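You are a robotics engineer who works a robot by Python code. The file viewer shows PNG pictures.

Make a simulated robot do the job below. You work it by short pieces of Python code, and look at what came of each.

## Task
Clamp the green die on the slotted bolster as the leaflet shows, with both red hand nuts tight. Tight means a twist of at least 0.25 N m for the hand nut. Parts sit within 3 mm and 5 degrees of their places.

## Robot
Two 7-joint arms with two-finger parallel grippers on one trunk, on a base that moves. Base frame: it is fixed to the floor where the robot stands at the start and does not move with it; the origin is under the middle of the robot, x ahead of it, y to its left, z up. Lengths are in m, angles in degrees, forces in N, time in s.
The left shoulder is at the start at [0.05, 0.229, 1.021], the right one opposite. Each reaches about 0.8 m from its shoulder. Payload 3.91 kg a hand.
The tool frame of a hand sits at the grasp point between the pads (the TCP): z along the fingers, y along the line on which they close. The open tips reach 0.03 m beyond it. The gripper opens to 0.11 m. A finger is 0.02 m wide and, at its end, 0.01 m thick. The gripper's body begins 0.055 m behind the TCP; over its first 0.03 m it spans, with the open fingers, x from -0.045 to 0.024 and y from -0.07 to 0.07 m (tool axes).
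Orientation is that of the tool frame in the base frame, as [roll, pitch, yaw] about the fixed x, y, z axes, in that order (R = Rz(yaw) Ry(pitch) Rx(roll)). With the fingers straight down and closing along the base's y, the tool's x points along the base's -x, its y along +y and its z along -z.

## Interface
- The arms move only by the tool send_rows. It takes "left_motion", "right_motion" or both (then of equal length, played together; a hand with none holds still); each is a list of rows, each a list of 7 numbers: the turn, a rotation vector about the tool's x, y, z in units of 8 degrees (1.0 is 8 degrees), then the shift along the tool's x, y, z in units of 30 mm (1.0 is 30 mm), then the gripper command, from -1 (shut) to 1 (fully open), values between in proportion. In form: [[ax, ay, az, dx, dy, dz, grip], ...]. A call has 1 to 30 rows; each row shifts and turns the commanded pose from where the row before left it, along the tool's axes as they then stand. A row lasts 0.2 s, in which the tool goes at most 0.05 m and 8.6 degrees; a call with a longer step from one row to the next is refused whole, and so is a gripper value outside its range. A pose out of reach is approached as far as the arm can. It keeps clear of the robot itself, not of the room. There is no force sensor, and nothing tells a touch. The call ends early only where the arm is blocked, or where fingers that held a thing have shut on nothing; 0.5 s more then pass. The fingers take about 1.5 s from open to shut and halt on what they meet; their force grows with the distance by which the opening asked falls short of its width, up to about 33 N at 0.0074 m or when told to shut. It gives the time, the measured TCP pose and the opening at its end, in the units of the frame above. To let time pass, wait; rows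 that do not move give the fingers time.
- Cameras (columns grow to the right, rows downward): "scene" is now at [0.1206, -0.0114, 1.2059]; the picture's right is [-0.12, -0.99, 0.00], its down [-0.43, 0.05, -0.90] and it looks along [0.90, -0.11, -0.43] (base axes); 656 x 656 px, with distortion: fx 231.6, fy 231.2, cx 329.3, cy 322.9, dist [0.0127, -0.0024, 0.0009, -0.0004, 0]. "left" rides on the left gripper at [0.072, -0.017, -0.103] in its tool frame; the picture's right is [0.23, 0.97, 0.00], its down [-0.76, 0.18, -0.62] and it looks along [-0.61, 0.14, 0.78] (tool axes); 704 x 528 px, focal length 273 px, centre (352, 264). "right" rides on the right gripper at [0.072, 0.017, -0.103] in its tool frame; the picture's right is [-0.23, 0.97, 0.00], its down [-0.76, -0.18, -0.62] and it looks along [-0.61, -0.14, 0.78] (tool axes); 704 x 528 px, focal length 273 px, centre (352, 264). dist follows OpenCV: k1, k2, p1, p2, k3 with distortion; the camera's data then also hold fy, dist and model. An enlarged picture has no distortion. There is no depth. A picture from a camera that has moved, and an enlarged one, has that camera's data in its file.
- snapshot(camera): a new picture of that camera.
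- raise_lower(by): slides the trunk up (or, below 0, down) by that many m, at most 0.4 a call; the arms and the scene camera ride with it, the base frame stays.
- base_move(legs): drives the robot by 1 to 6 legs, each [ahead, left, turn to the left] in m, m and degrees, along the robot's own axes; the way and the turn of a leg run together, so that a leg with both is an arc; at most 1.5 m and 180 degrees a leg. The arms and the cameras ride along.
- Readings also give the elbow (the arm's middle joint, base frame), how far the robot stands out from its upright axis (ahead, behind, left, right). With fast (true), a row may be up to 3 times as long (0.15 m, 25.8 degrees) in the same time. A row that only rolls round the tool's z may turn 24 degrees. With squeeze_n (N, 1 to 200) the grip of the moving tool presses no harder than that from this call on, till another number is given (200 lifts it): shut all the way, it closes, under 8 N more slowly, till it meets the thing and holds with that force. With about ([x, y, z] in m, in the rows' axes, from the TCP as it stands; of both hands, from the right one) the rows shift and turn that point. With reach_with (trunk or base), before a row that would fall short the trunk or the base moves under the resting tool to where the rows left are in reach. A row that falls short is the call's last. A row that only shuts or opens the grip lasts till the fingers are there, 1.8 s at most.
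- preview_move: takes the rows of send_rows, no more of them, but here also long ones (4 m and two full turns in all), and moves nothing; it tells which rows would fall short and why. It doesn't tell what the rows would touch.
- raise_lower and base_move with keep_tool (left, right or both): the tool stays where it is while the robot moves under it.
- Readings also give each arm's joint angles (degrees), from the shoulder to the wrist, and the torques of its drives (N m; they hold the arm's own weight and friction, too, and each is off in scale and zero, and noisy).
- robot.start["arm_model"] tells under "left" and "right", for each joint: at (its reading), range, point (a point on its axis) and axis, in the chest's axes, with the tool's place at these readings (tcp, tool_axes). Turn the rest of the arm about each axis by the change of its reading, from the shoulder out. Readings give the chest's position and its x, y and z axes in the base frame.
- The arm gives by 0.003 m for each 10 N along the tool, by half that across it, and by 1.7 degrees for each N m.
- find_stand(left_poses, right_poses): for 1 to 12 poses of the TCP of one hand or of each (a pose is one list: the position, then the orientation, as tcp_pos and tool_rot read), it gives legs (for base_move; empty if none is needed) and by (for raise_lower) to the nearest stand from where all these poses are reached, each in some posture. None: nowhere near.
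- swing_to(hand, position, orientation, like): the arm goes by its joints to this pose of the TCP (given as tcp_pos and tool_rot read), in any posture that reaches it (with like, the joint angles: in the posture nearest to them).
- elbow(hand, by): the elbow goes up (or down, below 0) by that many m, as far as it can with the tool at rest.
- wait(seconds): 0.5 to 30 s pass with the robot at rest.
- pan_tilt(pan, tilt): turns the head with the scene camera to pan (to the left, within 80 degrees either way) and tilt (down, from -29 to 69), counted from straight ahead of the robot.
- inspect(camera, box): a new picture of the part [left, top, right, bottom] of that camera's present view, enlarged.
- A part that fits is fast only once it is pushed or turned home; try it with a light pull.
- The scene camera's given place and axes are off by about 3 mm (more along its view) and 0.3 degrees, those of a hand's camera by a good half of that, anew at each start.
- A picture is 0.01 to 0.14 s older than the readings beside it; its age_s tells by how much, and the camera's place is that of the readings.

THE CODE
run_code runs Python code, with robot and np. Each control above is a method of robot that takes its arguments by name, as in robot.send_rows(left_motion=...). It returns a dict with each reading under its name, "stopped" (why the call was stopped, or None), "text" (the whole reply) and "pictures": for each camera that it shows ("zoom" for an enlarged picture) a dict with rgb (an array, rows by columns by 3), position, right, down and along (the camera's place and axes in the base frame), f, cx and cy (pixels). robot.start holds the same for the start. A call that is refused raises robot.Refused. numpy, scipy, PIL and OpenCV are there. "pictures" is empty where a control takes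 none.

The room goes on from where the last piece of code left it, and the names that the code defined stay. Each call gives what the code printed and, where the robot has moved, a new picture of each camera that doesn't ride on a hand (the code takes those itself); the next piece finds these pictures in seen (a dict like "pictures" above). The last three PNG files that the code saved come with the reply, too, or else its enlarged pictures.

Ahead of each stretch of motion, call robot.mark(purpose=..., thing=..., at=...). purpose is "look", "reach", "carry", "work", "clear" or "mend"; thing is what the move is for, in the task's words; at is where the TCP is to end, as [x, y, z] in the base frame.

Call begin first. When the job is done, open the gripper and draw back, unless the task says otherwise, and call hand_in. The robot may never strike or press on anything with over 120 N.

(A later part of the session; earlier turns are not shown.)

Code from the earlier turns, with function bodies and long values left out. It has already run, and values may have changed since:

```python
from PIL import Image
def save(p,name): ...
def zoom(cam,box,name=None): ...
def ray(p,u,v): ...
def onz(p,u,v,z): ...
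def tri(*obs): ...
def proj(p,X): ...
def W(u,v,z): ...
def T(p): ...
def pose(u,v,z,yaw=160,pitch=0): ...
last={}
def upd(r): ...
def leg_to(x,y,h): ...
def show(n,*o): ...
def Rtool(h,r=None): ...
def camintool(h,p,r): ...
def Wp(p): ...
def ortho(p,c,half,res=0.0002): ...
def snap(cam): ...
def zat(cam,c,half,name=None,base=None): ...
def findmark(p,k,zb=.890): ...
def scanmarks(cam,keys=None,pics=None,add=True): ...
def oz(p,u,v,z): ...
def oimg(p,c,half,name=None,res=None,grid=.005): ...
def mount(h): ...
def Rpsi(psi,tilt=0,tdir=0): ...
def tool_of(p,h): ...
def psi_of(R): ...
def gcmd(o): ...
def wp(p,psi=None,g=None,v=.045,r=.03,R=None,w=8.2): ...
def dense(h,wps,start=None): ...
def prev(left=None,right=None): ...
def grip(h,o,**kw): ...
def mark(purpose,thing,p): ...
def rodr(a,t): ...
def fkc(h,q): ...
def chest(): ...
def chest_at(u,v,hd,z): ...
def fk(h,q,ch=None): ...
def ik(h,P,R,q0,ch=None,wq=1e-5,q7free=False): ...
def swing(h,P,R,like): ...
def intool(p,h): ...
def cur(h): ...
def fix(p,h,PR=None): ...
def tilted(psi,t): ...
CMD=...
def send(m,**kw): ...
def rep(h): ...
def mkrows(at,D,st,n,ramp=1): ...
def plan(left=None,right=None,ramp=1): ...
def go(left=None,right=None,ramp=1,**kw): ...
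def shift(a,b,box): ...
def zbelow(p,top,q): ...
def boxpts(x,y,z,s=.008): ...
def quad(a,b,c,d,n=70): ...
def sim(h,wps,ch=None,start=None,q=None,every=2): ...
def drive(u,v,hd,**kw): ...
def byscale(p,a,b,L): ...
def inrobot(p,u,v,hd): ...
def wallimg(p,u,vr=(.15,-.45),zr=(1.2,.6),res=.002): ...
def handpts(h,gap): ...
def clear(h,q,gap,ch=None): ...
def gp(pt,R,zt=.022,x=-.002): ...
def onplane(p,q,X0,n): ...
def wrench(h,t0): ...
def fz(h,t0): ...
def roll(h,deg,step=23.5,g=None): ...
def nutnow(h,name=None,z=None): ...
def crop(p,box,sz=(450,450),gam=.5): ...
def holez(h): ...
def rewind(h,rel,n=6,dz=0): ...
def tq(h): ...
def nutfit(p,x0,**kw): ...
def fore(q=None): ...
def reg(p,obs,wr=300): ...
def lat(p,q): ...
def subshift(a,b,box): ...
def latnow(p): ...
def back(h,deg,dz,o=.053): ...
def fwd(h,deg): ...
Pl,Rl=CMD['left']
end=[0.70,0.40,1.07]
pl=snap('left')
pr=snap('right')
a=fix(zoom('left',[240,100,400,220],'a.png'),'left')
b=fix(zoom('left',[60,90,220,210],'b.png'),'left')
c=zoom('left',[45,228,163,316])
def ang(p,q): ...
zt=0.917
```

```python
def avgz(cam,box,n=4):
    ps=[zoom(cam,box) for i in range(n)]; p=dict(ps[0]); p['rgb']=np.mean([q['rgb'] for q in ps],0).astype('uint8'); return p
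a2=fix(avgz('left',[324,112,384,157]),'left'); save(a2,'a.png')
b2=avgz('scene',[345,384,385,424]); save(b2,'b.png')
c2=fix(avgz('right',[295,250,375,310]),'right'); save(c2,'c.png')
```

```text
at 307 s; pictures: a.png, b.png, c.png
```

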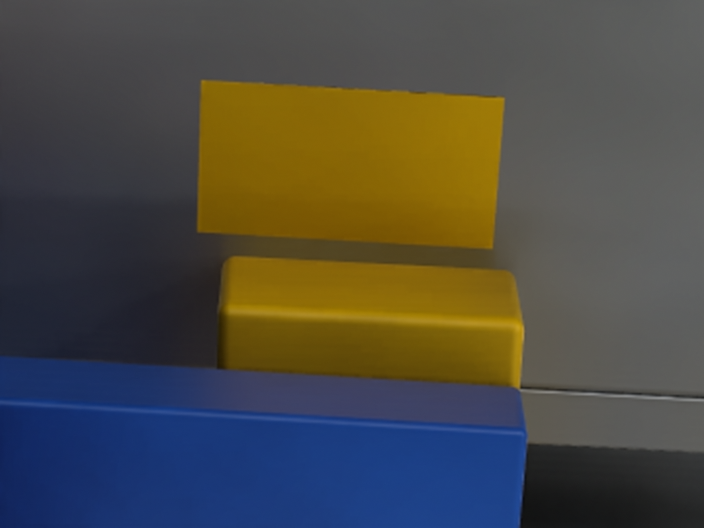

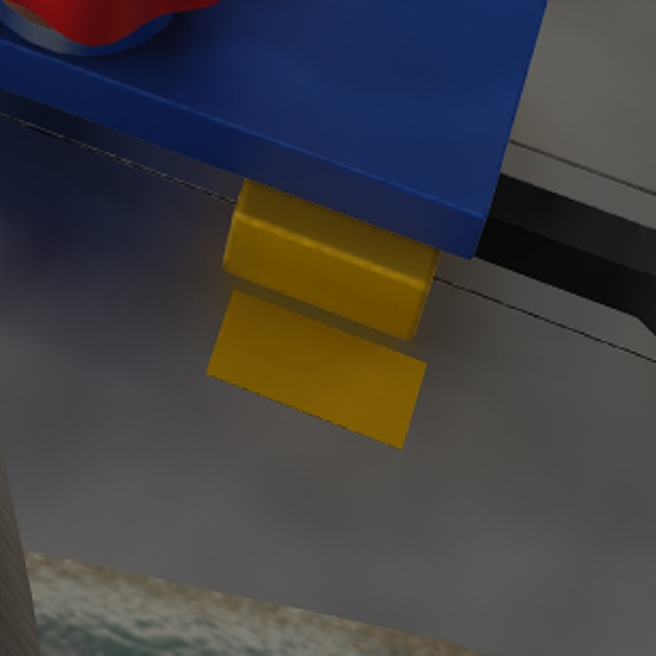

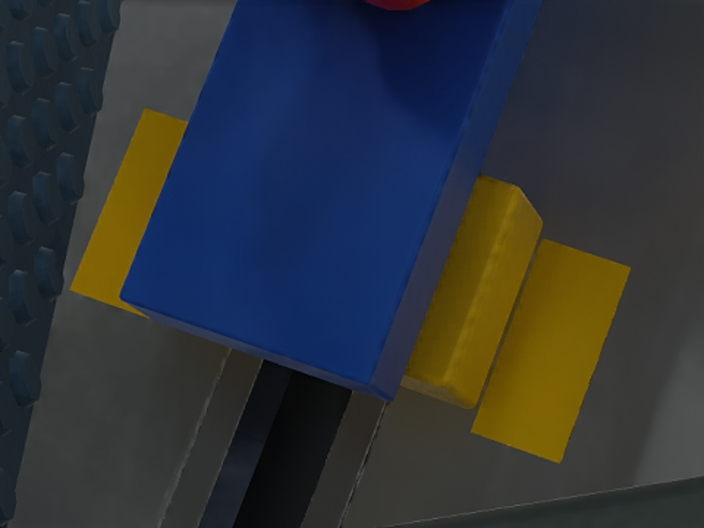

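```python
print('L mark',oz(a2,198,232,.89),oz(a2,493,248,.89),'block',oz(a2,222,266,.891),oz(a2,518,281,.891),oz(a2,370,263,.89))
print('R mark',oz(c2,543,239,.89),oz(c2,471,432,.89),oz(c2,631,267,.89),oz(c2,146,108,.89),oz(c2,70,290,.89),'block',oz(c2,543,220,.891),oz(c2,473,409,.891))
print('R strap',oz(c2,120,298,.917),oz(c2,369,388,.917))
print('scene R mark',oz(b2,233,290,.89),oz(b2,428,364,.89),'block',oz(b2,222,268,.891),oz(b2,416,340,.891))
d2=fix(avgz('right',[290,190,410,280]),'right'); save(d2,'a.png')
e2=fix(avgz('right',[335,70,455,160]),'right'); save(e2,'b.png')
```

```text
L mark [0.6899 0.3872 0.89  ] [0.6898 0.4113 0.89  ] block [0.6921 0.3892 0.891 ] [0.692  0.4135 0.891 ] [0.6915 0.4013 0.89  ]
R mark [0.733  0.1787 0.89  ] [0.733  0.1549 0.89  ] [0.7439 0.1788 0.89  ] [0.6808 0.1788 0.89  ] [0.6806 0.155  0.89  ] block [0.7325 0.1806 0.891 ] [0.7325 0.1574 0.891 ]
R strap [0.6982 0.1538 0.917 ] [0.7277 0.1536 0.917 ]
scene R mark [0.6906 0.1815 0.89  ] [0.6906 0.1573 0.89  ] block [0.6922 0.1835 0.891 ] [0.6924 0.1594 0.891 ]
at 307 s; pictures: a.png, b.png
```

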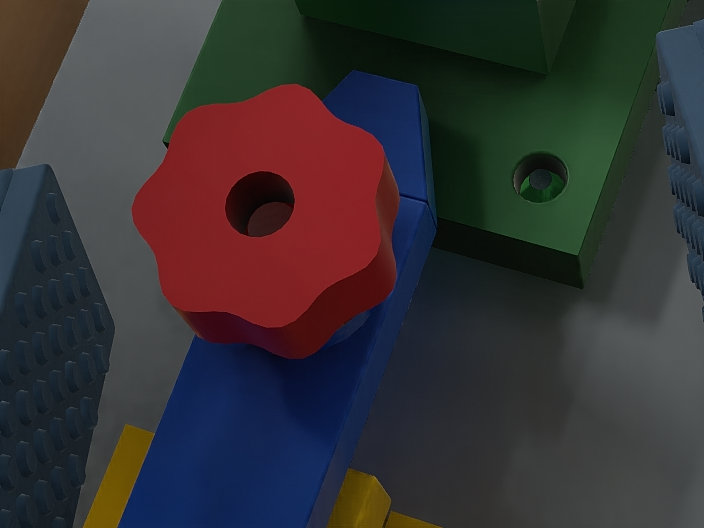

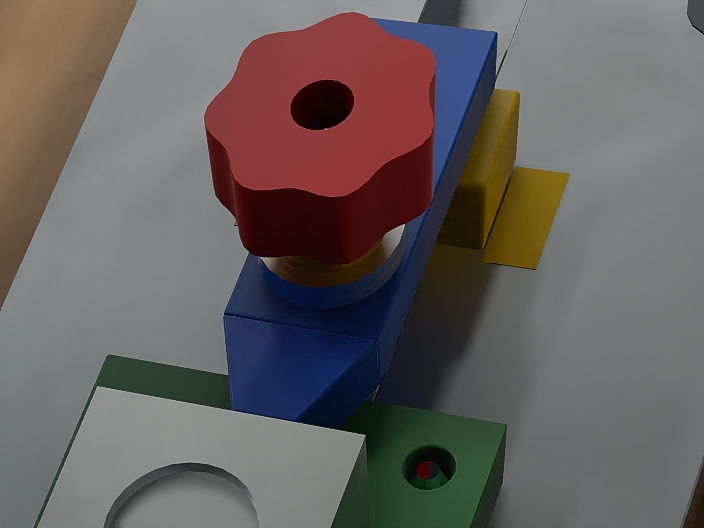

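```python
print('right cam L mark',oz(e2,484,263,.89),oz(e2,514,167,.89))
for z in(.9455,.947,.9485):
    print(z,'L',oz(a,283,325,z),oz(e2,322,104.5,z),'R',oz(b,251,328,z),oz(d2,260,204,z))
for z in(.917,.918,.919):
    print(z,'L',oz(a,554,356,z),oz(e2,497,32,z),'R',oz(b,43,189,z),oz(c2,120,298,z))
for z in(.89,.891,.892):
    print(z,'marks left cam',oz(a2,198,232,z)[1],oz(b,250,129,z)[1],'right cam',oz(e2,484,263,z)[1],oz(c2,543,239,z)[1])
```

```text
right cam L mark [0.7339 0.3839 0.89  ] [0.7329 0.4078 0.89  ]
0.9455 L [0.7117 0.3588 0.9455] [0.7117 0.3583 0.9455] R [0.7118 0.2045 0.9455] [0.7115 0.207  0.9455]
0.947 L [0.7111 0.359  0.947 ] [0.7123 0.3567 0.947 ] R [0.7113 0.2057 0.947 ] [0.7121 0.2065 0.947 ]
0.9485 L [0.7105 0.3592 0.9485] [0.7129 0.3551 0.9485] R [0.7107 0.207  0.9485] [0.7127 0.206  0.9485]
0.917 L [0.7263 0.4132 0.917 ] [0.7273 0.4099 0.917 ] R [0.6968 0.1527 0.917 ] [0.6982 0.1538 0.917 ]
0.918 L [0.7259 0.4131 0.918 ] [0.7276 0.4088 0.918 ] R [0.6965 0.1537 0.918 ] [0.6986 0.1537 0.918 ]
0.919 L [0.7255 0.413  0.919 ] [0.7279 0.4076 0.919 ] R [0.6963 0.1546 0.919 ] [0.699  0.1536 0.919 ]
0.89 marks left cam 0.38719220809452604 0.17806194526399025 right cam 0.38388273114602117 0.17867151922856195
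0.891 marks left cam 0.38722006895199784 0.17882933946154445 right cam 0.3829459263004747 0.17850322566960286
0.892 marks left cam 0.38724792980946965 0.17959673365909873 right cam 0.382009121454928 0.17833493211064388
at 307 s; pictures: none, as the robot has not moved
```

Request:
hand_in()

```text
Handed in.
```

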